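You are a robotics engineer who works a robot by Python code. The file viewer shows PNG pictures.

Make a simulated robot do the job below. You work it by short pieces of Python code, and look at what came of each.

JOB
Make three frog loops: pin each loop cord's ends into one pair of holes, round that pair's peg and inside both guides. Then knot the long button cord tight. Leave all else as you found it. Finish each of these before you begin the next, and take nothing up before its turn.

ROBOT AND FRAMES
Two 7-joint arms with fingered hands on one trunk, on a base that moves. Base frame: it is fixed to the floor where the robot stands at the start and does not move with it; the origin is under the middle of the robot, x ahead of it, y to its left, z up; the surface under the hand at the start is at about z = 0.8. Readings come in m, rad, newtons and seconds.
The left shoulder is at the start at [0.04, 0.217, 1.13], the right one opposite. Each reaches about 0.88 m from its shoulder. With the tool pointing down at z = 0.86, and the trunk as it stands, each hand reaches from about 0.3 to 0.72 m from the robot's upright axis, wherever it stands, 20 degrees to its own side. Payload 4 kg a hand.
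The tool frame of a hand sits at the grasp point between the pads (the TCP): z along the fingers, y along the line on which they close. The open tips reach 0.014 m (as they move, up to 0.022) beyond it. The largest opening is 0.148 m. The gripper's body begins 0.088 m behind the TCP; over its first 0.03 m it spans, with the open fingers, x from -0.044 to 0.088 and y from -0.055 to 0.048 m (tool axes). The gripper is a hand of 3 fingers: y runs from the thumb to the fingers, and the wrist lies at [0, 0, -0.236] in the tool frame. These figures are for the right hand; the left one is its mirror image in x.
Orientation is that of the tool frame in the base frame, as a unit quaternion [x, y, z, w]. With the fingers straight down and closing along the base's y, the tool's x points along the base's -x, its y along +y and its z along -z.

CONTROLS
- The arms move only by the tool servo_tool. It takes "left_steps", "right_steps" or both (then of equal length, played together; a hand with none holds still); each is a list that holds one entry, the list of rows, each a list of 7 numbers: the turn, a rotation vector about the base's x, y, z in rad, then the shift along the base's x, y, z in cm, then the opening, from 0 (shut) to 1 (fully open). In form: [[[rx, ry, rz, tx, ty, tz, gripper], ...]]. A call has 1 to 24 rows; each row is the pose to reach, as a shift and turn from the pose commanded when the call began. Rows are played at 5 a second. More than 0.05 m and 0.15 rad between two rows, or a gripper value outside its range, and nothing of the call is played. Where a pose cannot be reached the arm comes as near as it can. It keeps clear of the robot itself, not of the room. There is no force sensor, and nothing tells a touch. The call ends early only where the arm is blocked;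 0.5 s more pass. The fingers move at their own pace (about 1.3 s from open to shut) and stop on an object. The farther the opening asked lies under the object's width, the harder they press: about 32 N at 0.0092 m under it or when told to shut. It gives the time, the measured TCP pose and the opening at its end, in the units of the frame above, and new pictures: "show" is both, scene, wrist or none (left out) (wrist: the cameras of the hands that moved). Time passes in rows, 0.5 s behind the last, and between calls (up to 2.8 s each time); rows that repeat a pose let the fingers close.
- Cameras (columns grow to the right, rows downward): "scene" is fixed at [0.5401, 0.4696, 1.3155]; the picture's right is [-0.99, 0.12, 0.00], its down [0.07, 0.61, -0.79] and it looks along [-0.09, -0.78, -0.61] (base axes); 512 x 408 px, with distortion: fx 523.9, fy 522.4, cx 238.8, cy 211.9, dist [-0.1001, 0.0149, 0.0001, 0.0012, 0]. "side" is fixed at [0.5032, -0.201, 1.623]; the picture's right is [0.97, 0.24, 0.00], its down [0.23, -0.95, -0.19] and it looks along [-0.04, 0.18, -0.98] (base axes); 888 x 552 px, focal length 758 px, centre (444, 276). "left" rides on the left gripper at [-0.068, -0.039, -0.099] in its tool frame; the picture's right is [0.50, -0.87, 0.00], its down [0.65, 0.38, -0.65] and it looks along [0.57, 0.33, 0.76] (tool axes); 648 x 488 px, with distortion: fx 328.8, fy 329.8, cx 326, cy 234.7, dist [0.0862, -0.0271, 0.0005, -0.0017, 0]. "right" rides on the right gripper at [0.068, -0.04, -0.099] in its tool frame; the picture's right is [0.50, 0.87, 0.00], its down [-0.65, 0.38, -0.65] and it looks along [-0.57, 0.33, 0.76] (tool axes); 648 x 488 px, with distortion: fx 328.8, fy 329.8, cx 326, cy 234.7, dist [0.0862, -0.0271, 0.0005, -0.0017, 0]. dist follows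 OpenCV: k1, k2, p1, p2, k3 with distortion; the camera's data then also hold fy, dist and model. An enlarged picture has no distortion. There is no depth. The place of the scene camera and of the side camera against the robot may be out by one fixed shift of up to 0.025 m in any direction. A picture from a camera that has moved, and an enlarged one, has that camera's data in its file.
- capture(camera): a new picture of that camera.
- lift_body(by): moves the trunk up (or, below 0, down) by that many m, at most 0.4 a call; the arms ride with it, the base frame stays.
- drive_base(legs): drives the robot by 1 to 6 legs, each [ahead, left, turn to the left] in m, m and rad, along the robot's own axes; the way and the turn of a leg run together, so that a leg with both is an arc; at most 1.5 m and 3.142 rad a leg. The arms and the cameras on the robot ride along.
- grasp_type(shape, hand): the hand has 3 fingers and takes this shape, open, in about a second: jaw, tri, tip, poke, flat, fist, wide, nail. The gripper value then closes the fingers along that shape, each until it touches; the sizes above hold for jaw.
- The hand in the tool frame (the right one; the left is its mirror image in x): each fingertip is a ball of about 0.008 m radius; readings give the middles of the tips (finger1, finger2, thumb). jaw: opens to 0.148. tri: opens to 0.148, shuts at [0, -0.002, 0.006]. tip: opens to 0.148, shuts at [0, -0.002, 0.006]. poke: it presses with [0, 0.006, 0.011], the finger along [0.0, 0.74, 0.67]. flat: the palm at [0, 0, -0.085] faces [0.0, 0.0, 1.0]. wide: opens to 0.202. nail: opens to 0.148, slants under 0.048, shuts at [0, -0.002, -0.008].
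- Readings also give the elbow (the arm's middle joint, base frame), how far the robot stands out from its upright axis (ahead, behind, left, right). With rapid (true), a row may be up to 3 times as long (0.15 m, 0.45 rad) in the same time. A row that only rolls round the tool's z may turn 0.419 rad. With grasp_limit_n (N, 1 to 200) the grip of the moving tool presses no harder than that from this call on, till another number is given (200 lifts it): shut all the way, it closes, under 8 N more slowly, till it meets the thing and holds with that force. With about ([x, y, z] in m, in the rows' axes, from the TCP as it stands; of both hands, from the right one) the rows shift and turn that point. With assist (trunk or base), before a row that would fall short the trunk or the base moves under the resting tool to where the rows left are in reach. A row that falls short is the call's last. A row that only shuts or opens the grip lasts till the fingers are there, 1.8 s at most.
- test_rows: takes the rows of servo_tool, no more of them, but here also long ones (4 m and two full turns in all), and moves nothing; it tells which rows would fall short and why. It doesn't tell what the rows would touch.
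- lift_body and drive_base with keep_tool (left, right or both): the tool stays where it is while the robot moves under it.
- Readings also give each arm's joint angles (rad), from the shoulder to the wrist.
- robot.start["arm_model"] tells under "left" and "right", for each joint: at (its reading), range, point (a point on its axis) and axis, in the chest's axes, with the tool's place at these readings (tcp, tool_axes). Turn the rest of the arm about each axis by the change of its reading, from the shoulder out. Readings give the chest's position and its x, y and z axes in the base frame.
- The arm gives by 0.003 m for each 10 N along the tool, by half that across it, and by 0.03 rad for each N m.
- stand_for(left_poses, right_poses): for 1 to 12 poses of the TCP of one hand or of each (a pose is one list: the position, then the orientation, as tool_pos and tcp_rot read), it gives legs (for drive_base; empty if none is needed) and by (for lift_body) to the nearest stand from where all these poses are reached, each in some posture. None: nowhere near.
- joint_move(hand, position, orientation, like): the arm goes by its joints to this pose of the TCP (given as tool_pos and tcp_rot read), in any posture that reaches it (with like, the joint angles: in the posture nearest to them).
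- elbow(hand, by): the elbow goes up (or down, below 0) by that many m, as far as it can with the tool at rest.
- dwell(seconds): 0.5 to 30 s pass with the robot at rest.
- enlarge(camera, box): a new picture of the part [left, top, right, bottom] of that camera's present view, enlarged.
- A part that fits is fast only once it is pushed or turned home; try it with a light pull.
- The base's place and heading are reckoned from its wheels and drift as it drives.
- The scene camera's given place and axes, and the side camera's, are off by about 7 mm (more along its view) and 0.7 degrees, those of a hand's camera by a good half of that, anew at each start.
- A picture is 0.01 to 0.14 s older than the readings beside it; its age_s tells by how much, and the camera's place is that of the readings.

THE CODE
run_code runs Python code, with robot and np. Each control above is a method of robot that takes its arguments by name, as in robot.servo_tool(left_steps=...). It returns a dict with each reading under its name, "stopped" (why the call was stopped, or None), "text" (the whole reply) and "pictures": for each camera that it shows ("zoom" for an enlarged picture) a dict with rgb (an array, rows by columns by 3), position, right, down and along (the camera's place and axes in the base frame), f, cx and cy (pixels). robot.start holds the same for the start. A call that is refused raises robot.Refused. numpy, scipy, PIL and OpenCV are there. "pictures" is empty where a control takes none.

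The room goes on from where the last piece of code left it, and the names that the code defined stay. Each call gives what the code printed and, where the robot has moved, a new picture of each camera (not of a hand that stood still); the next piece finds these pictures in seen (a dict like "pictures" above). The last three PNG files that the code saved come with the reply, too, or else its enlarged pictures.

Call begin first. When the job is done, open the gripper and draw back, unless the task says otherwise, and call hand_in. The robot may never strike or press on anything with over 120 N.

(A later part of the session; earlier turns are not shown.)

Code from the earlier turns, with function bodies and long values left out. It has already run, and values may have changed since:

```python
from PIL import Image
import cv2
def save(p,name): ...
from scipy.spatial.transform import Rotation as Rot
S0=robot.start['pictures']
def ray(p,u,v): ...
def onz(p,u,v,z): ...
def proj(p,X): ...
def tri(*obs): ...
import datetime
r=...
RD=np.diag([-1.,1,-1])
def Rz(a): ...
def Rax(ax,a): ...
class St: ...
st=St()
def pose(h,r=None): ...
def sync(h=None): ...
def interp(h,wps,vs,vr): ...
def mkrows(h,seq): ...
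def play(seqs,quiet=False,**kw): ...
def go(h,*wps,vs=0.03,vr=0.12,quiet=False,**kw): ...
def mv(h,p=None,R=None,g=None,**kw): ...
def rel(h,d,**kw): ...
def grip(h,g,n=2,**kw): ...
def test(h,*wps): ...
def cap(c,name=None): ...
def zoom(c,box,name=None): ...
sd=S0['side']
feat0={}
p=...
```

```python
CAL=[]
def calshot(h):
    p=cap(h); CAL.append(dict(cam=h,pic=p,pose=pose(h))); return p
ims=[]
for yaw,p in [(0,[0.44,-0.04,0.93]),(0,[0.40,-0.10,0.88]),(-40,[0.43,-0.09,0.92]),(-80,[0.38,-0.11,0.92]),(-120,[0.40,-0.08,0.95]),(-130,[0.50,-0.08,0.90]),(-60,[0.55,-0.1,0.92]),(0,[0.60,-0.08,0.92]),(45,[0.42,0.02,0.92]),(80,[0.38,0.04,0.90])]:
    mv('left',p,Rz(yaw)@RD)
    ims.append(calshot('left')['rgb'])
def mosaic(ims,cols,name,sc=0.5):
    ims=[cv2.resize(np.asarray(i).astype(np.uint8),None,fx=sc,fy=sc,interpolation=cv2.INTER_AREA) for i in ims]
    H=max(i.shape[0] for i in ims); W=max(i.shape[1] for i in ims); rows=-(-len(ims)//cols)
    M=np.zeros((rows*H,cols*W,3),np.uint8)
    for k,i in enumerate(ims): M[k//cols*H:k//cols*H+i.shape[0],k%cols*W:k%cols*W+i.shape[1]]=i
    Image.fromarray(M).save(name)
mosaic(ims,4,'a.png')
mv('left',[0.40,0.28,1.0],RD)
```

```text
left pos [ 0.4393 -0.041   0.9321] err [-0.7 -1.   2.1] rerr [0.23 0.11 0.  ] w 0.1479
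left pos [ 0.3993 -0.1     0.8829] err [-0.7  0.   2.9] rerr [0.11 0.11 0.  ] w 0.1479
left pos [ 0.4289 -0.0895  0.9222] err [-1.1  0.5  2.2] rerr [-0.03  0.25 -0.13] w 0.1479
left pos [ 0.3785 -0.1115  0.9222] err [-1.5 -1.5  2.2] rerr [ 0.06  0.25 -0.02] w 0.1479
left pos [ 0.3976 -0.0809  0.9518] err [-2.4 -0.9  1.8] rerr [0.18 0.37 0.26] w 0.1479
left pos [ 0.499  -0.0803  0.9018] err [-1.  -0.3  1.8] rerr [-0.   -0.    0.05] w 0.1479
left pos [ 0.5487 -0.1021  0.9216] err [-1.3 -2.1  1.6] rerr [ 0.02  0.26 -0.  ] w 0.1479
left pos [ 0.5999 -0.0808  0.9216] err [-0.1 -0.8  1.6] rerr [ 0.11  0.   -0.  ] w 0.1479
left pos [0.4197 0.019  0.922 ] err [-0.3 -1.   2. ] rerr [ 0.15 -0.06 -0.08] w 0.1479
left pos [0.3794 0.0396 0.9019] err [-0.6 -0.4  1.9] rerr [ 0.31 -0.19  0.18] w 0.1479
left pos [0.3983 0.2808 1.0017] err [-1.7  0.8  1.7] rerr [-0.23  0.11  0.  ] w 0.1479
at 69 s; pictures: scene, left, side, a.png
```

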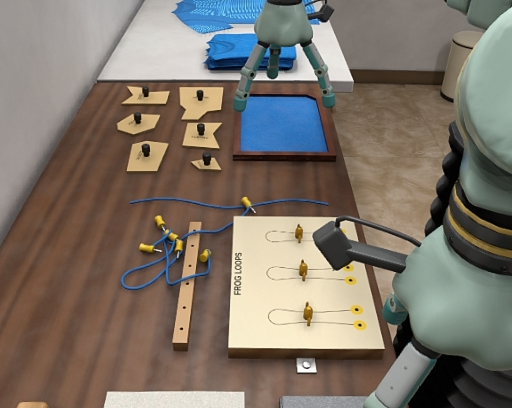

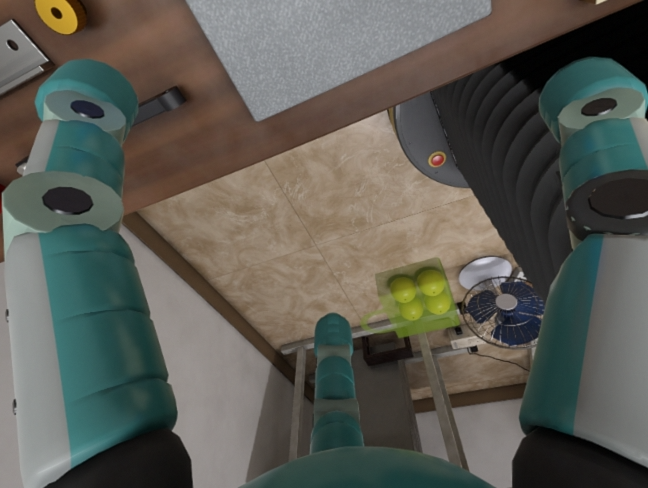

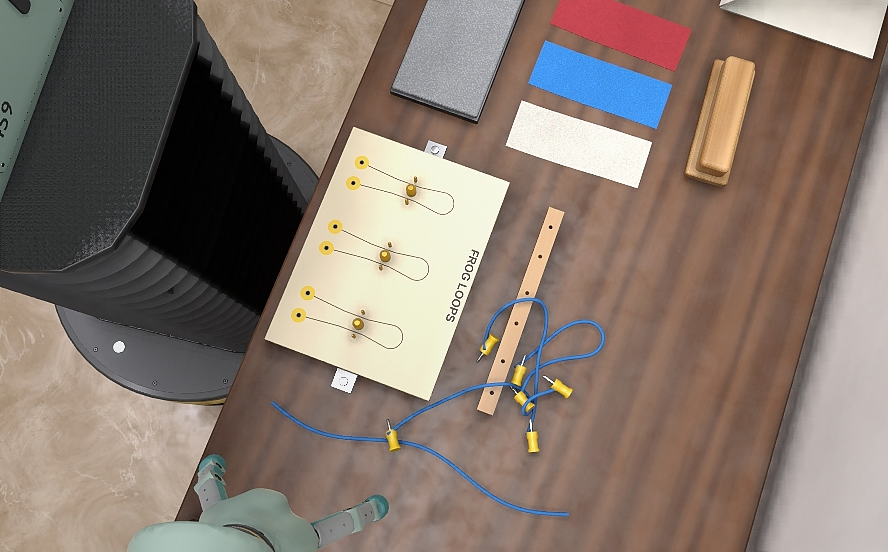

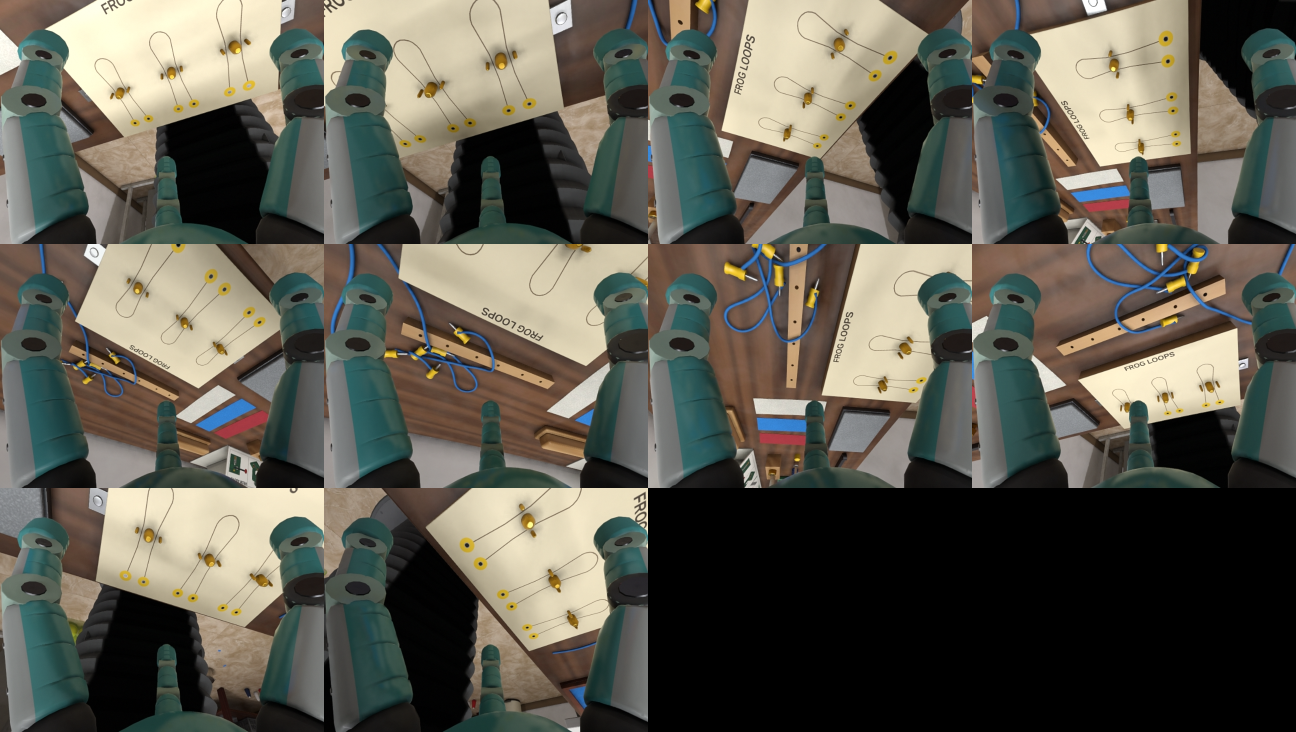

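```python
mv('left',[0.33,0.33,1.0],RD)
fix={'side':cap('side'),'scene':cap('scene')}
fixz={'side':zoom('side',[260,130,600,420]),'scene':zoom('scene',[160,205,390,360])}
ims=[]
for yaw,p in [(0,[0.36,-0.13,0.93]),(0,[0.52,-0.13,0.92]),(40,[0.36,-0.11,0.92]),(80,[0.42,-0.10,0.90]),(120,[0.45,-0.05,0.93]),(140,[0.40,-0.04,0.88]),(150,[0.58,-0.06,0.92]),(70,[0.55,-0.12,0.92]),(-20,[0.50,-0.08,0.90]),(-40,[0.34,-0.04,0.92])]:
    mv('right',p,Rz(yaw)@RD)
    ims.append(calshot('right')['rgb'])
mosaic(ims,4,'a.png')
mv('right',[0.40,-0.33,1.0],RD)
```

```text
left pos [0.3282 0.3308 1.0026] err [-1.8  0.8  2.6] rerr [-0.23  0.11  0.  ] w 0.1479
right pos [ 0.3598 -0.1282  0.9285] err [-0.2  1.8 -1.5] rerr [-0.11  0.11  0.  ] w 0.1476
right pos [ 0.5197 -0.1296  0.9185] err [-0.3  0.4 -1.5] rerr [-0.23  0.34  0.  ] w 0.1476
right pos [ 0.3598 -0.1084  0.9204] err [-0.2  1.6  0.4] rerr [-0.39 -0.26  0.13] w 0.1476
right pos [ 0.4207 -0.1     0.8993] err [ 0.7  0.  -0.7] rerr [-0.25 -0.06  0.02] w 0.1476
right pos [ 0.4505 -0.0494  0.9299] err [ 0.5  0.6 -0.1] rerr [ 0.1  -0.06 -0.  ] w 0.1476
right pos [ 0.3996 -0.0387  0.879 ] err [-0.4  1.3 -1. ] rerr [ 0.15  0.07 -0.13] w 0.1476
right pos [ 0.5811 -0.0604  0.9178] err [ 1.1 -0.4 -2.2] rerr [ 0.    0.   -0.02] w 0.1476
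right pos [ 0.5499 -0.118   0.9192] err [-0.1  2.  -0.8] rerr [-0.09 -0.07  0.05] w 0.1476
right pos [ 0.5001 -0.0798  0.8988] err [ 0.1  0.2 -1.2] rerr [-0.41  0.31  0.19] w 0.1476
right pos [ 0.3399 -0.04    0.9194] err [-0.1  0.  -0.6] rerr [-0.14  0.29  0.12] w 0.1476
right pos [ 0.4004 -0.3297  0.9985] err [ 0.4  0.3 -1.5] rerr [-0.11  0.34 -0.  ] w 0.1476
at 95 s; pictures: scene, right, left, side, a.png
```

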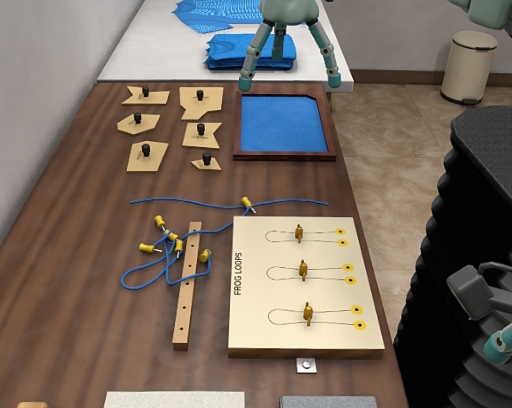

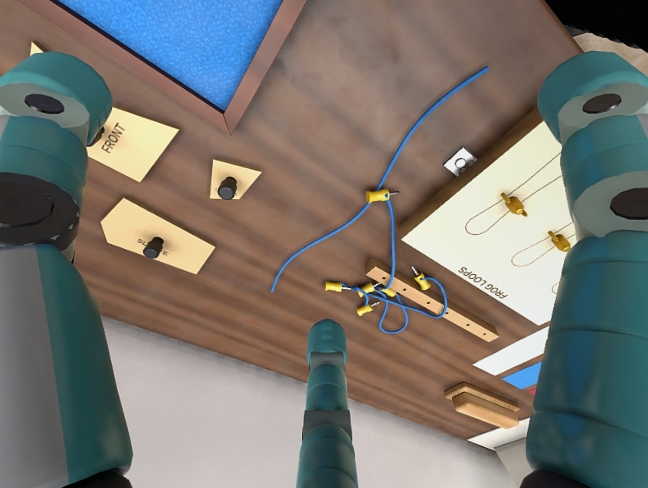

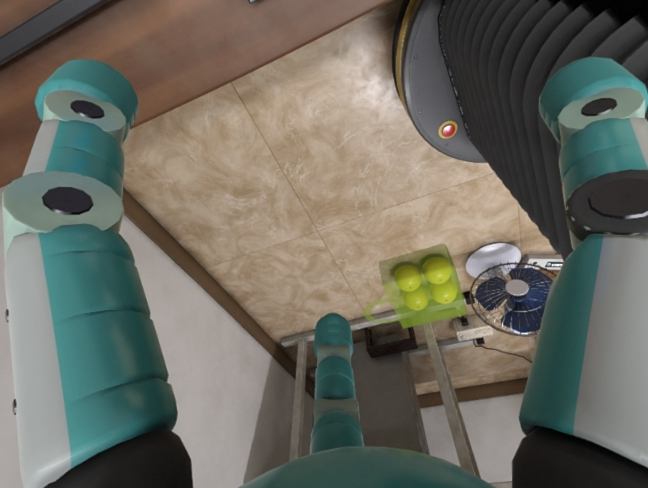

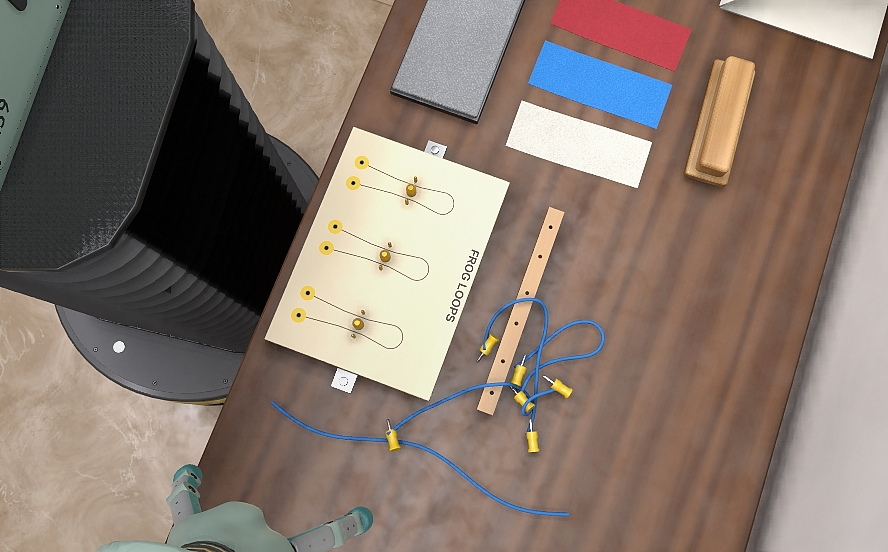

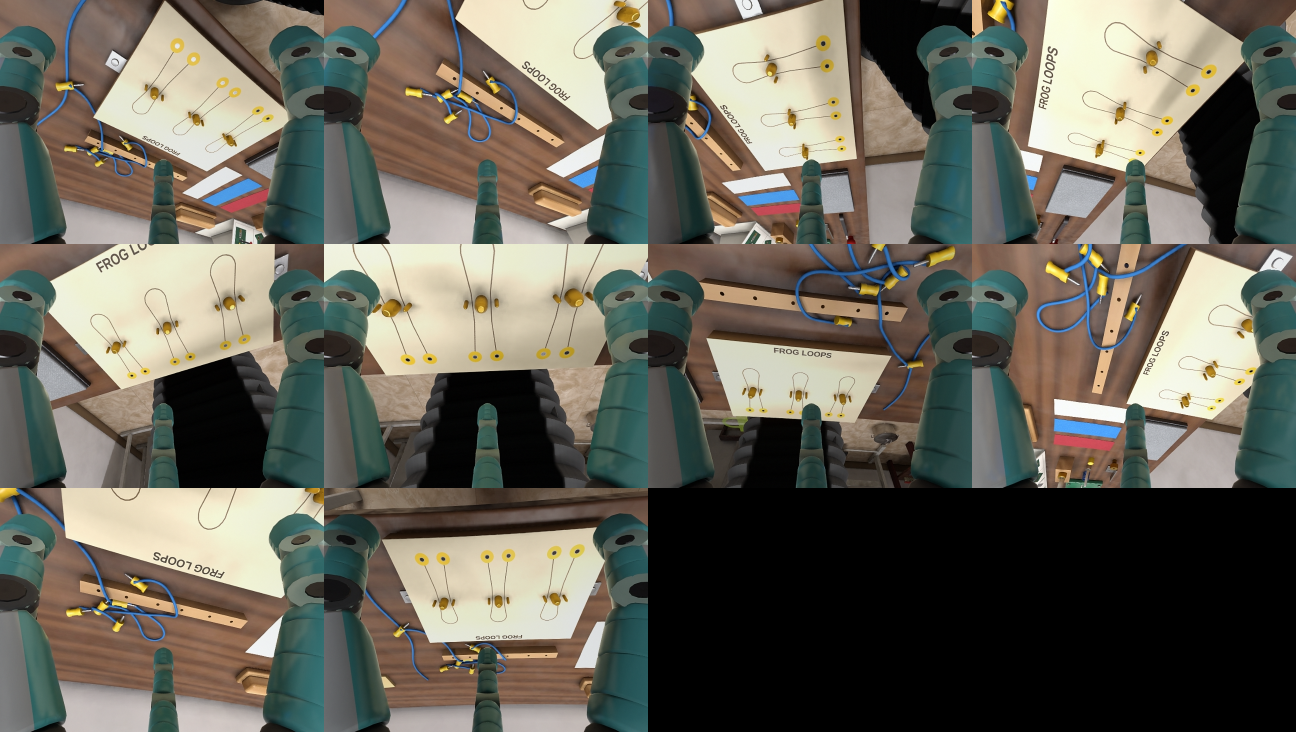

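```python
from scipy import ndimage as ndi
from scipy.optimize import least_squares
CORR={k:np.zeros(6) for k in ['left','right','side','scene']}
def fixcam(p,c,d=None):
    d=CORR[c] if d is None else d
    R=np.array([p['right'],p['down'],p['along']],float).T
    U,_,Vt=np.linalg.svd(R); R=U@Vt
    R2=R@Rot.from_rotvec(d[:3]).as_matrix()
    q=dict(p); q['position']=np.array(p['position'])+R@d[3:]; q['right'],q['down'],q['along']=R2.T; q['cam']=c
    return q
def projN(p,X):
    X=np.atleast_2d(np.array(X,float))-np.array(p['position'])
    c=X@np.array([p['right'],p['down'],p['along']]).T
    x=c[:,0]/c[:,2]; y=c[:,1]/c[:,2]
    if p.get('dist') is not None:
        k1,k2,p1,p2,k3=p['dist']; r2=x*x+y*y; s=1+k1*r2+k2*r2**2+k3*r2**3
        x,y=x*s+2*p1*x*y+p2*(r2+2*x*x), y*s+p1*(r2+2*y*y)+2*p2*x*y
    return np.c_[x*p['f']+p['cx'],y*p.get('fy',p['f'])+p['cy']]
def rect(p,c,half,res,z=None):
    # top-down rectified patch; rows = -y , cols = +x
    hx,hy=(half,half) if np.isscalar(half) else half
    xs=np.arange(-hx,hx+1e-9,res); ys=np.arange(hy,-hy-1e-9,-res)
    XX,YY=np.meshgrid(xs+c[0],ys+c[1]); P=np.c_[XX.ravel(),YY.ravel(),np.full(XX.size,c[2] if z is None else z)]
    uv=projN(p,P).astype(np.float32)
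    im=cv2.remap(np.asarray(p['rgb']).astype(np.uint8),uv[:,0].reshape(XX.shape),uv[:,1].reshape(XX.shape),cv2.INTER_LINEAR)
    return im,XX,YY
def detect(p,name,c,rad=0.02):
    uv=projN(p,c)[0]; H,W=p['rgb'].shape[:2]
    if not(8<uv[0]<W-8 and 8<uv[1]<H-8) or (c-p['position'])@p['along']<0: return None
    im,XX,YY=rect(p,c,rad,0.0002); f=im.astype(float)
    if name[0]=='h':
        s=(f[...,0]-f[...,2])/(f[...,0]+20); m=s>0.45; m=ndi.binary_fill_holes(ndi.binary_closing(m,iterations=3)); lo,hi=150,260
    else:
        g=f.sum(2); bg=ndi.grey_closing(g,size=(45,45)); m=(g<0.68*bg)&(f[...,2]<f[...,0]+10); lo,hi=8,40
    lab,n=ndi.label(m); best=None
    for i in range(1,n+1):
        k=lab==i; A=k.sum()*0.04
        if not lo<A<hi: continue
        if k[0].any() or k[-1].any() or k[:,0].any() or k[:,-1].any(): continue
        x=XX[k];y=YY[k]; ev=np.linalg.eigvalsh(np.cov(x,y))
        if ev[1]/ev[0]>(1.25 if name[0]=='h' else 2.0): continue
        d=np.hypot(x.mean()-c[0],y.mean()-c[1])
        if best is None or d<best[0]: best=(d,np.array([x.mean(),y.mean(),c[2]]),A)
    if best is None or best[0]>rad*0.62: return None
    return projN(p,best[1])[0],best[2]
views=[(c['cam'],c['pic']) for c in CAL]+[('side',fixz['side']),('scene',fixz['scene'])]
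feat=dict(feat0)
def collect(rad):
    obs=[]
    for i,(c,p) in enumerate(views):
        q=fixcam(p,c)
        for n,X in feat.items():
            d=detect(q,n,X,rad)
            if d: obs.append((i,n,d[0],d[1]))
    return obs
names=list(feat); cams=list(CORR)
def solve(obs):
    x0=np.r_[np.concatenate([CORR[c] for c in cams]),np.concatenate([feat[n] for n in names]),np.zeros(6*len(views))]
    def res(x,raw=False):
        C={c:x[6*i:6*i+6] for i,c in enumerate(cams)}; F=x[24:24+3*len(names)].reshape(-1,3); V=x[24+3*len(names):].reshape(-1,6)
        Q=[fixcam(p,c,C[c]+(V[i] if c in('left','right') else 0)) for i,(c,p) in enumerate(views)]
        r=np.concatenate([(projN(Q[i],F[names.index(n)])[0]-uv)/(0.3 if views[i][0] in('left','right') else 0.6) for i,n,uv,A in obs])
        if raw: return r,V
        pr=np.concatenate([C[c]/np.r_[[0.012]*3,[0.005 if c in('left','right') else 0.02]*3] for c in cams])
        return np.r_[r,pr,(V/np.r_[[0.0015]*3,[0.0005]*3]).ravel()]
    s=least_squares(res,x0,loss='soft_l1',x_scale=0.001,max_nfev=30)
    for i,c in enumerate(cams): CORR[c]=s.x[6*i:6*i+6]
    for i,n in enumerate(names): feat[n]=s.x[24+3*i:27+3*i]
    r,V=res(s.x,True); print('n',len(obs),'rms',np.sqrt(np.mean(r**2)),'med',np.median(abs(r)),'Vstd',V.std(0))
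for rad in (0.024,0.018,0.014):
    obs=collect(rad); solve(obs)
for c in cams: print(c,np.degrees(CORR[c][:3]),CORR[c][3:]*1000)
for n in names: print(n,feat[n],sum(o[1]==n for o in obs),np.mean([o[3] for o in obs if o[1]==n]))
print([sum(o[0]==i for o in obs) for i in range(len(views))])
```

```text
n 51 rms 9.47993689000273 med 0.9161852740557682 Vstd [0.0009 0.0012 0.0004 0.0024 0.0022 0.0029]
n 58 rms 8.317698901829418 med 0.6487340168494882 Vstd [0.0014 0.0018 0.0005 0.0026 0.0035 0.0038]
n 62 rms 3.05083327143138 med 0.5523974122065786 Vstd [0.0006 0.0008 0.0025 0.0008 0.0005 0.0037]
left [-0.4809 -0.519  -0.1546] [ 0.4228 -5.6153 16.1056]
right [ 0.5523 -1.1098 -0.3927] [ 2.0718 -1.9696 12.3779]
side [0.2089 0.5435 0.2532] [ 6.5267 -4.4359  1.3329]
scene [ 0.0346 -0.5318 -1.1619] [-14.7265   5.6279 -12.1356]
h1 [0.3487 0.0577 0.7924] 6 225.65333333333334
h2 [0.3541 0.0422 0.8052] 4 213.28
h3 [ 0.3385 -0.0274  0.7924] 6 234.22666666666666
h4 [ 0.3443 -0.0374  0.8043] 7 211.98857142857145
h5 [ 0.3379 -0.0914  0.8039] 8 213.325
h6 [ 0.3346 -0.1175  0.8034] 8 214.21
r1 [0.5813 0.046  0.7972] 3 16.94666666666667
r2 [0.5769 0.0099 0.7967] 3 16.373333333333335
r3 [ 0.5695 -0.0327  0.7917] 5 21.128
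r4 [ 0.5669 -0.0701  0.7961] 4 17.48
r5 [ 0.5619 -0.1146  0.7968] 4 17.66
r6 [ 0.5578 -0.1506  0.7973] 4 19.700000000000003
[4, 4, 5, 0, 0, 0, 1, 9, 2, 0, 0, 0, 0, 2, 4, 3, 4, 2, 1, 0, 10, 11]
at 95 s; pictures: none, as the robot has not moved
```

```python
for c in cams: CORR[c]=np.zeros(6)
# wrist-camera-only seeds
v=[CAL[0]['pic'],CAL[3]['pic'],CAL[12]['pic'],CAL[19]['pic']]
ims=[]
for c in CAL:
    im,XX,YY=rect(c['pic'],np.array([0.45,-0.04,0.803]),(0.16,0.16),0.001)
    im=im.copy()
    for n in names:
        X=feat0[n]+np.array([0.013,0.011,0]); cv2.circle(im,(int((X[0]-0.29)*1000),int((0.12-X[1])*1000)),3,(255,0,0),1)
    ims.append(im)
mosaic(ims,5,'a.png',1.0)
```

```text
at 95 s; pictures: a.png
```

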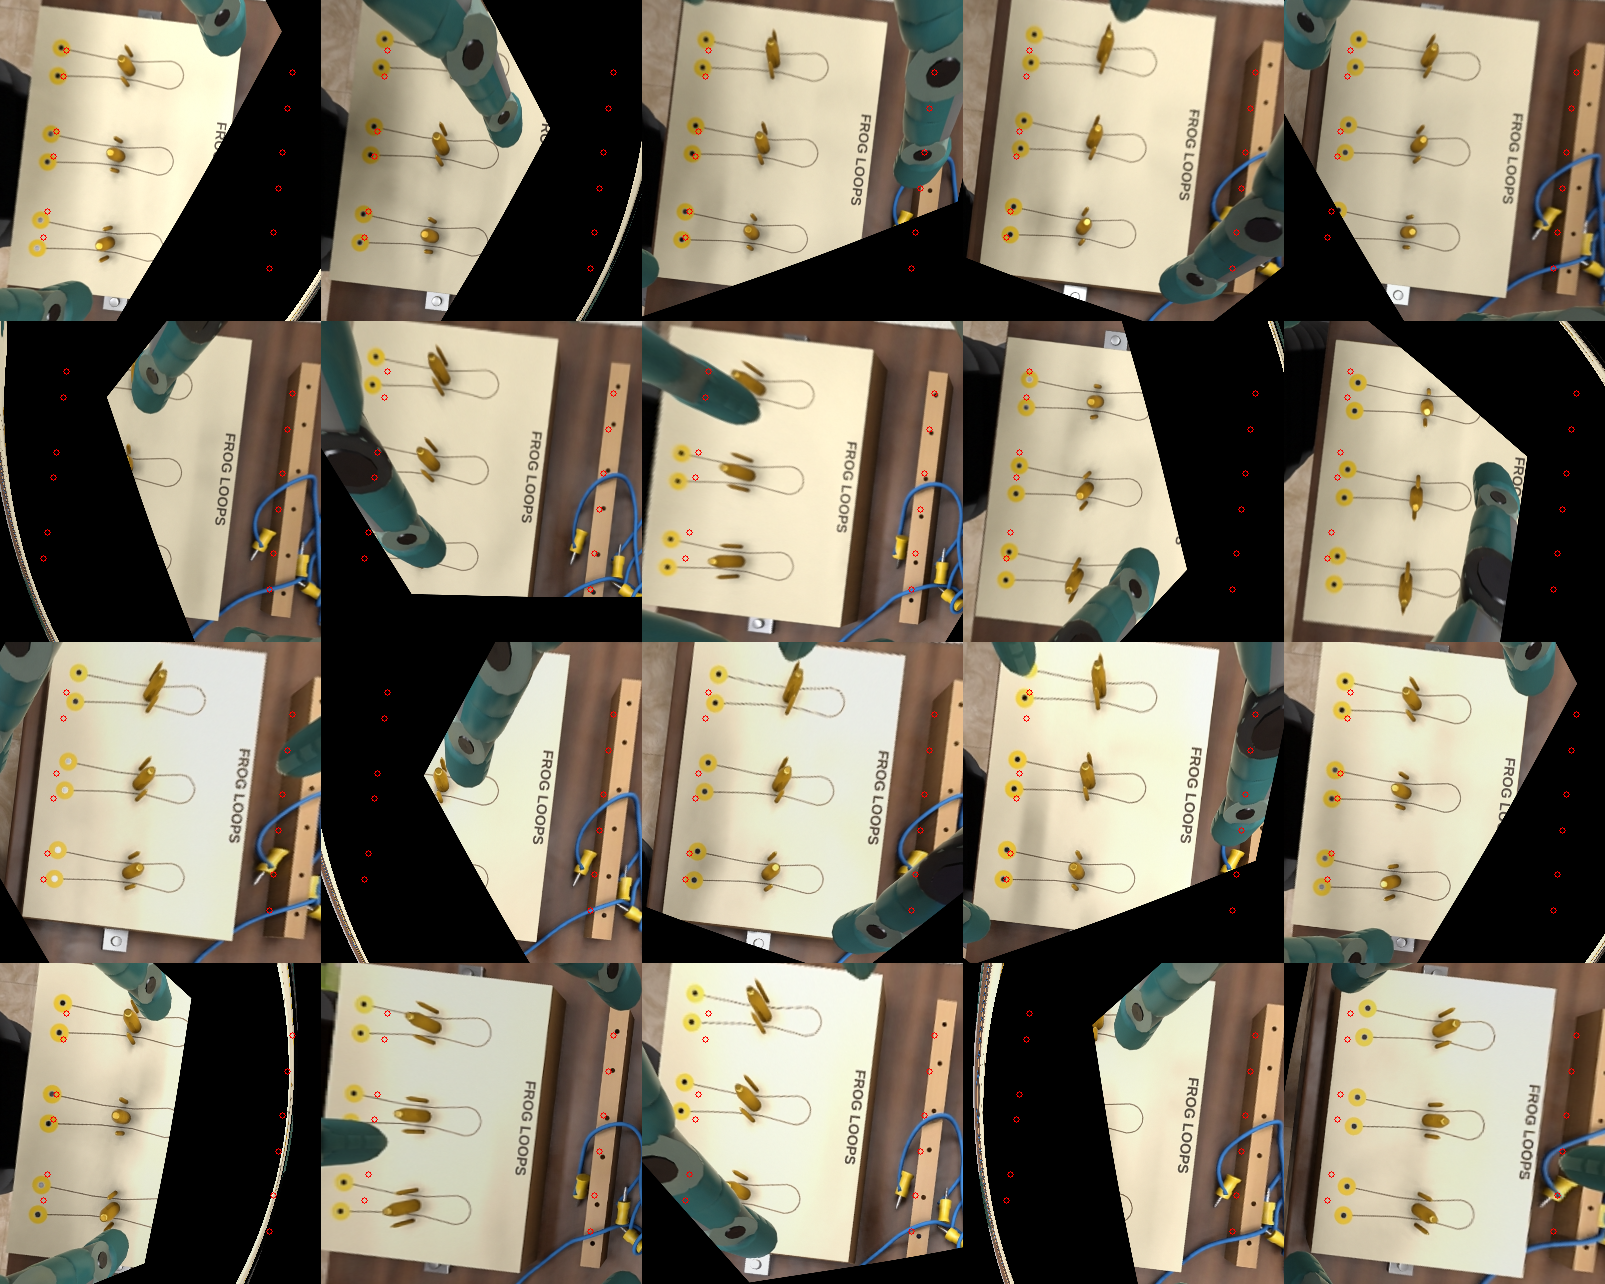

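```python
for c in cams: CORR[c]=np.zeros(6)
for n in names: feat[n]=feat0[n]+np.array([0.013,0.011,0.02]) if n[0]=='h' else feat0[n]+np.array([0.010,0.012,0.02])
allviews=views
views=allviews[:20]
for rad in (0.02,0.016,0.014):
    obs=collect(rad); solve(obs)
for c in cams: print(c,np.degrees(CORR[c][:3]),CORR[c][3:]*1000)
for n in names: print(n,feat[n],sum(o[1]==n for o in obs),np.mean([o[3] for o in obs if o[1]==n]))
print([sum(o[0]==i for o in obs) for i in range(len(views))])
```

```text
n 123 rms 4.92904911034887 med 0.13053850103077025 Vstd [0.0008 0.0008 0.0007 0.0013 0.0028 0.0002]
n 156 rms 0.19437731750354753 med 0.12127726279857143 Vstd [0.0007 0.0007 0.0008 0.0004 0.0004 0.0004]
n 156 rms 0.19442845257045446 med 0.11234442154102928 Vstd [0.0007 0.0007 0.0008 0.0004 0.0004 0.0004]
left [-0.0276 -0.1534  0.0512] [-3.5387  1.9795 -1.4675]
right [ 0.1065 -0.0606  0.2192] [0.2503 0.7841 4.8427]
side [0. 0. 0.] [ 0.  0. -0.]
scene [ 0. -0. -0.] [ 0.  0. -0.]
h1 [0.3648 0.0646 0.8218] 15 193.90666666666667
h2 [0.3617 0.0388 0.8218] 16 199.82
h3 [ 0.3552 -0.0149  0.8218] 16 201.03750000000002
h4 [ 0.352  -0.0407  0.8218] 15 198.84266666666664
h5 [ 0.3455 -0.0944  0.8218] 14 200.23999999999998
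h6 [ 0.3423 -0.1203  0.8217] 14 200.06285714285713
r1 [0.5891 0.0421 0.8171] 12 15.566666666666665
r2 [0.5848 0.0064 0.8171] 11 15.298181818181819
r3 [ 0.5794 -0.0374  0.8171] 12 15.306666666666667
r4 [ 0.575  -0.0731  0.8171] 11 15.760000000000002
r5 [ 0.5697 -0.1168  0.8171] 10 15.996
r6 [ 0.5653 -0.1525  0.8171] 10 16.036
[6, 6, 7, 9, 10, 6, 8, 10, 6, 6, 11, 6, 10, 5, 6, 6, 11, 10, 6, 11]
at 95 s; pictures: none, as the robot has not moved
```

```python
px_side=dict(h1=(361.7,162.3),h2=(353.2,183),h3=(335.3,226.7),h4=(326.4,247.9),h5=(307.7,293.1),h6=(298.5,315.2),r1=(550.6,227.2),r2=(540.1,256.6),r4=(516.3,323.4),r5=(503,361.3),r6=(491.7,392.8))
px_scene=dict(h1=(359.5,325.5),h2=(356.5,310),h3=(350,280.5),h4=(347.5,267.5),h5=(342,243),h6=(340,231.5),r1=(182,329),r2=(184,307.5))
def fitcam(c,p,px,w=1):
    f=lambda d: np.r_[np.concatenate([projN(fixcam(p,c,d),feat[n])[0]-uv for n,uv in px.items()])*w,d/np.r_[[0.012]*3,[0.02]*3]]
    s=least_squares(f,CORR[c],x_scale=0.001); CORR[c]=s.x; print(c,np.degrees(s.x[:3]),s.x[3:]*1000,np.abs(s.fun[:-6]).max()/w,len(px))
fitcam('side',fix['side'],px_side); fitcam('scene',fix['scene'],px_scene)
for c in ['side','scene']:
    q=fixcam(fixz[c],c); px={}
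    for n in names:
        d=detect(q,n,feat[n],0.014)
        if d: px[n]=d[0]
    fitcam(c,fixz[c],px,3)
_cap,_zoom=cap,zoom
def cap(c,name=None): return fixcam(_cap(c,name),c)
def zoom(c,box,name=None): return fixcam(_zoom(c,box,name),c)
def zoomat(c,X,half,name=None):
    p=cap(c); uv=projN(p,X)[0]; H,W=p['rgb'].shape[:2]
    s=half*p['f']/((np.array(X)-p['position'])@p['along']); sx=s*W/H
    sx=min(sx,W/2); s=min(s,H/2)
    u=np.clip(uv[0],sx,W-sx); v=np.clip(uv[1],s,H-s)
    return zoom(c,[u-sx,v-s,u+sx,v+s],name)
def topview(p,c,half,name=None,res=None,grid=0.02,marks=()):
    hx,hy=(half,half) if np.isscalar(half) else half
    res=res or 2*max(hx,hy)/900
    im,XX,YY=rect(p,np.array(c,float),(hx,hy),res); im=im.copy()
    X0,Y0=XX[0,0],YY[0,0]
    for x in np.arange(np.ceil(X0/grid)*grid,XX[0,-1],grid):
        u=int(round((x-X0)/res)); cv2.putText(im,'%d'%round(x*1000),(u-14,12),0,0.4,(255,255,255),1); cv2.putText(im,'%d'%round(x*1000),(u-14,im.shape[0]-4),0,0.4,(0,0,0),1)
        for y in np.arange(np.ceil(YY[-1,0]/grid)*grid,Y0,grid):
            v=int(round((Y0-y)/res)); cv2.drawMarker(im,(u,v),(255,0,255),cv2.MARKER_CROSS,6,1)
    for y in np.arange(np.ceil(YY[-1,0]/grid)*grid,Y0,grid):
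        v=int(round((Y0-y)/res)); cv2.putText(im,'%d'%round(y*1000),(2,v+4),0,0.4,(255,255,255),1)
    for m in marks: cv2.circle(im,(int(round((m[0]-X0)/res)),int(round((Y0-m[1])/res))),int(round((m[2] if len(m)>2 else 0.001)/res)),(255,0,0),1)
    if name: Image.fromarray(im).save(name)
    return im
p=zoom('side',[250,260,650,540]); topview(p,[0.52,-0.16,0.806],(0.2,0.15),'a.png')
ps=fixcam(fix['side'],'side'); pc=fixcam(fix['scene'],'scene')
print('cord end',tri((ps,569,514),(pc,130,202)),tri((ps,272.5,403),(pc,327,204)))
print(fixcam(fix['side'],'side')['position'],pc['position'])
```

```text
side [0. 0. 0.] [ 0.  0. -0.] 22.102296692415734 11
scene [ 0. -0. -0.] [ 0.  0. -0.] 24.36532933374579 8
Traceback (most recent call last):
  File "code11", line 13, in <module>
    fitcam(c,fixz[c],px,3)
    ~~~~~~^^^^^^^^^^^^^^^^
  File "code11", line 6, in fitcam
    s=least_squares(f,CORR[c],x_scale=0.001); CORR[c]=s.x; print(c,np.degrees(s.x[:3]),s.x[3:]*1000,np.abs(s.fun[:-6]).max()/w,len(px))
  File "code11", line 5, in <lambda>
    f=lambda d: np.r_[np.concatenate([projN(fixcam(p,c,d),feat[n])[0]-uv for n,uv in px.items()])*w,d/np.r_[[0.012]*3,[0.02]*3]]
                      ~~~~~~~~~~~~~~^^^^^^^^^^^^^^^^^^^^^^^^^^^^^^^^^^^^^^^^^^^^^^^^^^^^^^^^^^^^^
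ValueError: need at least one array to concatenate
at 95 s; pictures: none, as the robot has not moved
```

```python
def fitcam(c,p,px,w=1):
    f=lambda d: np.r_[np.concatenate([projN(fixcam(p,c,d),feat[n])[0]-uv for n,uv in px.items()])*w,d/np.r_[[0.012]*3,[0.02]*3]]
    d0=CORR[c].copy()
    s=least_squares(lambda e:f(d0+e),np.zeros(6),method='lm'); CORR[c]=d0+s.x; print(c,np.degrees(CORR[c][:3]),CORR[c][3:]*1000,np.abs(s.fun[:-6]).max()/w,len(px))
fitcam('side',fix['side'],px_side); fitcam('scene',fix['scene'],px_scene)
for c in ['side','scene']:
    q=fixcam(fixz[c],c); px={}
    for n in names:
        d=detect(q,n,feat[n],0.014)
        if d: px[n]=d[0]
    fitcam(c,fixz[c],px,3)
_cap,_zoom=cap,zoom
def cap(c,name=None): return fixcam(_cap(c,name),c)
def zoom(c,box,name=None): return fixcam(_zoom(c,box,name),c)
def zoomat(c,X,half,name=None):
    p=cap(c); uv=projN(p,X)[0]; H,W=p['rgb'].shape[:2]
    s=half*p['f']/((np.array(X)-p['position'])@p['along']); sx=s*W/H
    sx=min(sx,W/2); s=min(s,H/2)
    u=np.clip(uv[0],sx,W-sx); v=np.clip(uv[1],s,H-s)
    return zoom(c,[u-sx,v-s,u+sx,v+s],name)
def topview(p,c,half,name=None,res=None,grid=0.02,marks=()):
    hx,hy=(half,half) if np.isscalar(half) else half
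    res=res or 2*max(hx,hy)/900
    im,XX,YY=rect(p,np.array(c,float),(hx,hy),res); im=im.copy()
    X0,Y0=XX[0,0],YY[0,0]
    for x in np.arange(np.ceil(X0/grid)*grid,XX[0,-1],grid):
        u=int(round((x-X0)/res)); cv2.putText(im,'%d'%round(x*1000),(u-14,12),0,0.4,(255,255,255),1); cv2.putText(im,'%d'%round(x*1000),(u-14,im.shape[0]-4),0,0.4,(0,0,0),1)
        for y in np.arange(np.ceil(YY[-1,0]/grid)*grid,Y0,grid):
            v=int(round((Y0-y)/res)); cv2.drawMarker(im,(u,v),(255,0,255),cv2.MARKER_CROSS,6,1)
    for y in np.arange(np.ceil(YY[-1,0]/grid)*grid,Y0,grid):
        v=int(round((Y0-y)/res)); cv2.putText(im,'%d'%round(y*1000),(2,v+4),0,0.4,(255,255,255),1)
    for m in marks: cv2.circle(im,(int(round((m[0]-X0)/res)),int(round((Y0-m[1])/res))),int(round((m[2] if len(m)>2 else 0.001)/res)),(255,0,0),1)
    if name: Image.fromarray(im).save(name)
    return im
p=zoom('side',[250,260,650,540]); topview(p,[0.52,-0.16,0.806],(0.2,0.15),'a.png')
ps=fixcam(fix['side'],'side'); pc=fixcam(fix['scene'],'scene')
print('cord end',tri((ps,569,514),(pc,130,202)),tri((ps,272.5,403),(pc,327,204)))
print(ps['position'],pc['position'])
```

```text
side [0.147  0.3525 0.207 ] [ 16.1503  -4.2609 -17.0966] 0.1564443442822494 11
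scene [ 0.1477 -0.4421 -0.4609] [-23.0568 -10.048  -21.9041] 0.41148004239758507 8
side [0.4149 0.4773 0.2239] [ 14.5215  -0.1259 -17.3144] 0.08706246068436485 12
scene [ 0.3179 -0.7827 -0.4546] [-18.7819  -7.5632 -21.7389] 0.08533609102858009 11
cord end (array([ 0.6734, -0.2568,  0.8042]), [0.0005003482873658087, 0.0005003482873655233]) (array([ 0.3371, -0.2182,  0.802 ]), [0.0004316185818218997, 0.00043161858182175087])
[ 0.518  -0.2006  1.64  ] [0.5602 0.4798 1.3348]
at 95 s; pictures: a.png
```

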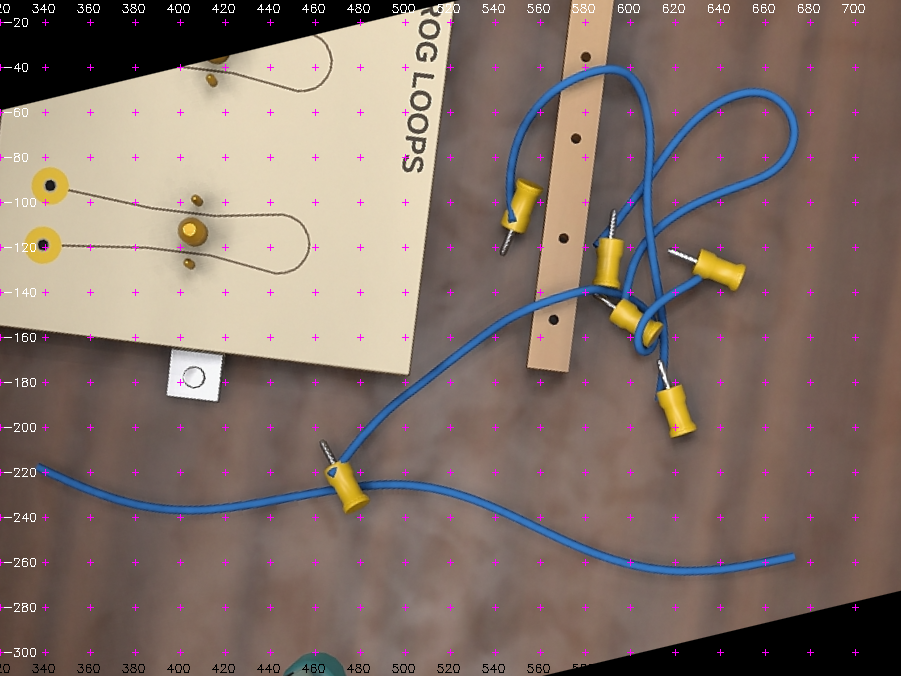

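```python
def camtool(h): 
    s=1 if h=='right' else -1
    return np.array([0.068*s,-0.04,-0.099]),np.array([-0.57*s,0.33,0.76])
mv('right',[0.50,-0.25,0.95],RD)
mv('right',[0.58,-0.15,0.87],Rz(20)@RD)
H1=zoomat('right',[0.605,-0.14,0.808],0.06,'a.png')
mv('right',[0.62,-0.14,0.87],Rz(130)@RD)
H2=zoomat('right',[0.605,-0.14,0.808],0.06,'b.png')
mv('right',[0.43,-0.12,0.89],Rz(143)@RD)
H3=zoomat('right',[0.408,-0.114,0.83],0.03,'c.png')
```

```text
right pos [ 0.498  -0.25    0.9482] err [-2.   0.  -1.8] rerr [-0.23  0.34 -0.11] w 0.1476
right pos [ 0.5803 -0.1492  0.8683] err [ 0.3  0.8 -1.7] rerr [-0.25  0.07 -0.08] w 0.1476
right pos [ 0.6215 -0.1394  0.8693] err [ 1.5  0.6 -0.7] rerr [ 0.11 -0.3  -0.05] w 0.1476
right pos [ 0.4288 -0.1187  0.8901] err [-1.2  1.3  0.1] rerr [ 0.25  0.04 -0.09] w 0.1476
at 105 s; pictures: scene, right, side, a.png, b.png, c.png
```

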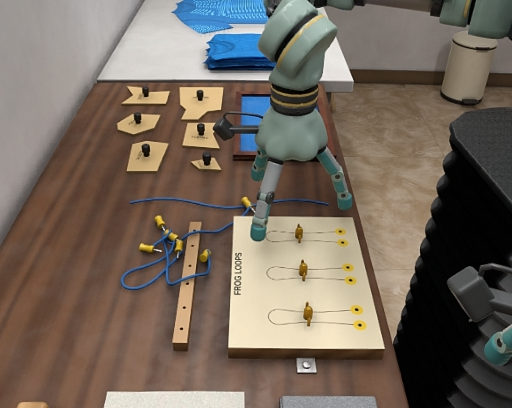

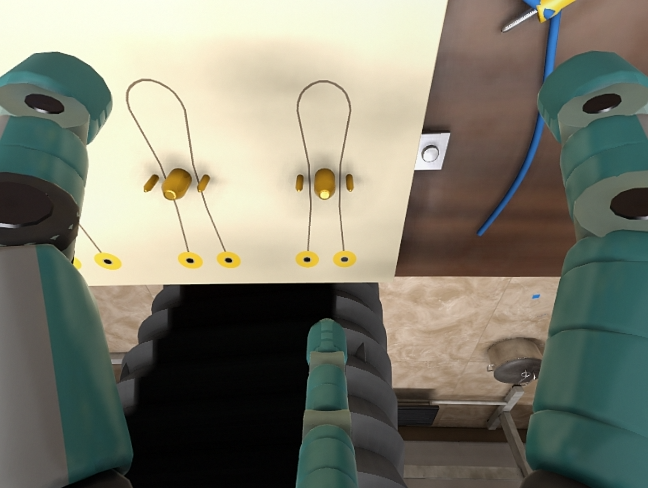

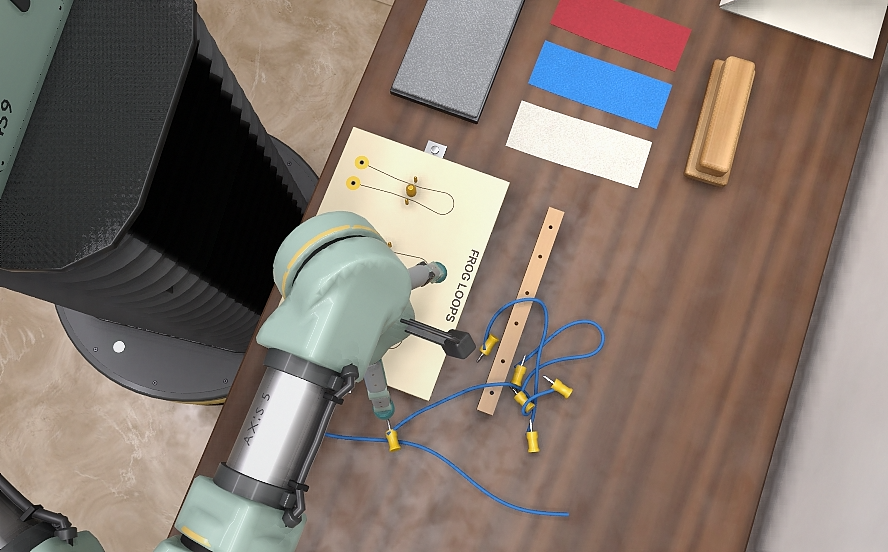

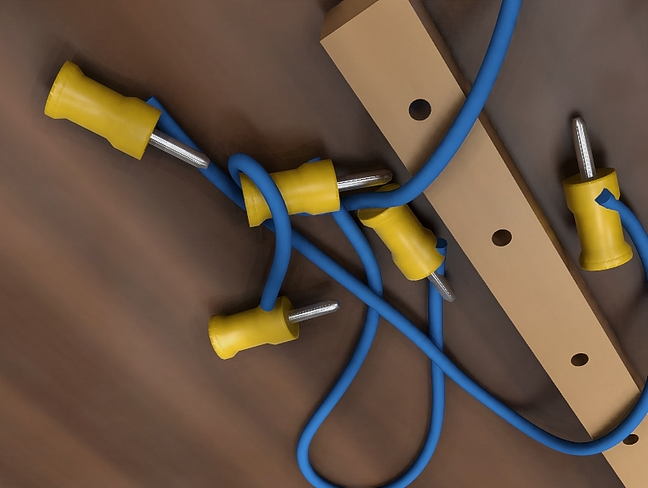

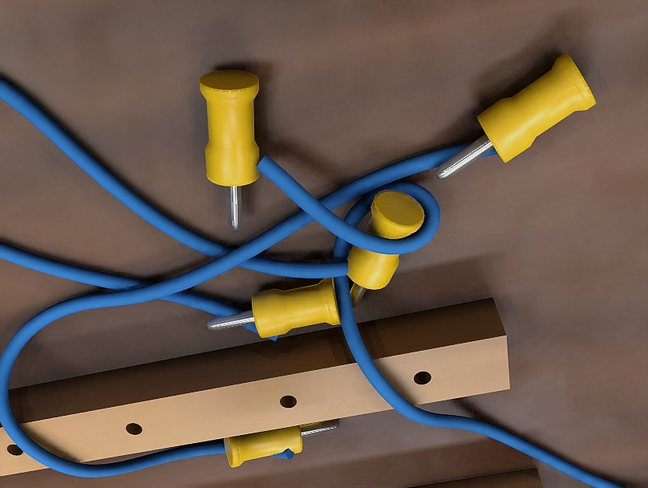

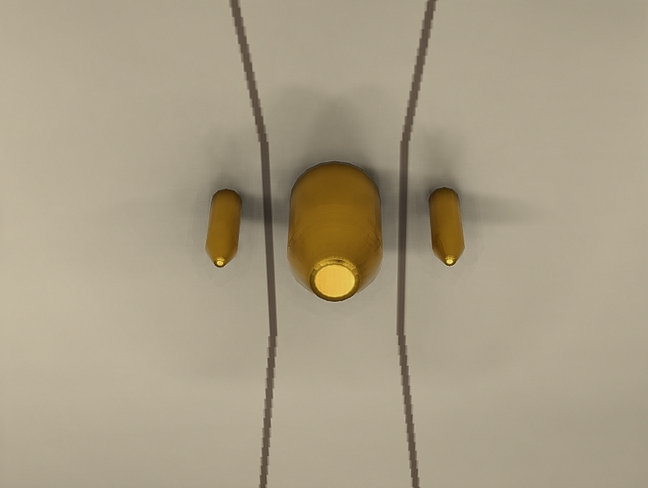

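```python
a,_=tri((H1,58,88),(H2,583,79)); b,_=tri((H1,148,136),(H2,491,137)); c,e=tri((H1,209,165),(H2,437,178))
print('B2',a,b,c,e,np.linalg.norm(a-b),np.linalg.norm(c-b))
def scale(p,X): return ((np.array(X)-p['position'])@p['along'])/p['f']
print('mm/px',scale(H1,b)*1000,'collar',np.hypot(160-138,112-160)*scale(H1,b)*1000,'head',np.hypot(68-45,61-113)*scale(H1,a)*1000)
print('A2',tri((H1,214,339),(H2,230,80)),tri((H1,291,317),(H2,233,178)),tri((H1,339,305),(H2,236,231)))
print('A2 attach',tri((H1,266,308),(H2,263,161)))
print('C2',tri((H1,249,196),(H2,398,210)),tri((H1,391,176),(H2,355,305)))
print('C1',tri((H1,454,301),(H2,208,325)),tri((H1,378,203),(H2,335,300)))
print('rack corner',tri((H1,320,40),(H2,506,335)))
P1=zoomat('right',[0.408,-0.114,0.83],0.03)
mv('right',[0.42,-0.15,0.89],Rz(53)@RD)
P2=zoomat('right',[0.408,-0.114,0.83],0.03,'a.png')
P3=zoomat('right',feat['h6'],0.018,'b.png')
mv('right',[0.49,-0.23,0.87],Rz(10)@RD)
P4=zoomat('right',[0.474,-0.226,0.808],0.03,'c.png')
```

```text
B2 [ 0.622  -0.203   0.8075] [ 0.6162 -0.1833  0.807 ] [ 0.6111 -0.1699  0.8072] [0.0008226795606488419, 0.0008226795606487722] 0.020530017555647227 0.014291611425381795
mm/px 0.2207956015557128 collar 11.658342296132037 head 11.970949712537665
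A2 (array([ 0.6478, -0.1349,  0.8085]), [0.001192498613070621, 0.0011924986130705513]) (array([ 0.6274, -0.1266,  0.8075]), [0.0010847660350941858, 0.0010847660350942379]) (array([ 0.615 , -0.1218,  0.8079]), [0.0008790137483658084, 0.0008790137483657902])
A2 attach (array([ 0.6293, -0.1343,  0.8092]), [0.0005354029021348655, 0.0005354029021348894])
C2 (array([ 0.6082, -0.1596,  0.8106]), [0.0008502642294250492, 0.0008502642294250734]) (array([ 0.5823, -0.1409,  0.8047]), [0.00013963531205251665, 0.000139635312052549])
C1 (array([ 0.5917, -0.1034,  0.8072]), [0.0006465416690068935, 0.0006465416690069051]) (array([ 0.588 , -0.1379,  0.8077]), [0.0010104833334960938, 0.0010104833334961972])
rack corner (array([ 0.5701, -0.1762,  0.8183]), [0.0008038535503689118, 0.0008038535503689361])
right pos [ 0.4207 -0.149   0.8893] err [ 0.7  1.  -0.7] rerr [-0.26  0.   -0.02] w 0.1476
right pos [ 0.4907 -0.2306  0.869 ] err [ 0.7 -0.6 -1. ] rerr [-0.15  0.45  0.21] w 0.1476
at 110 s; pictures: scene, right, side, a.png, b.png, c.png
```

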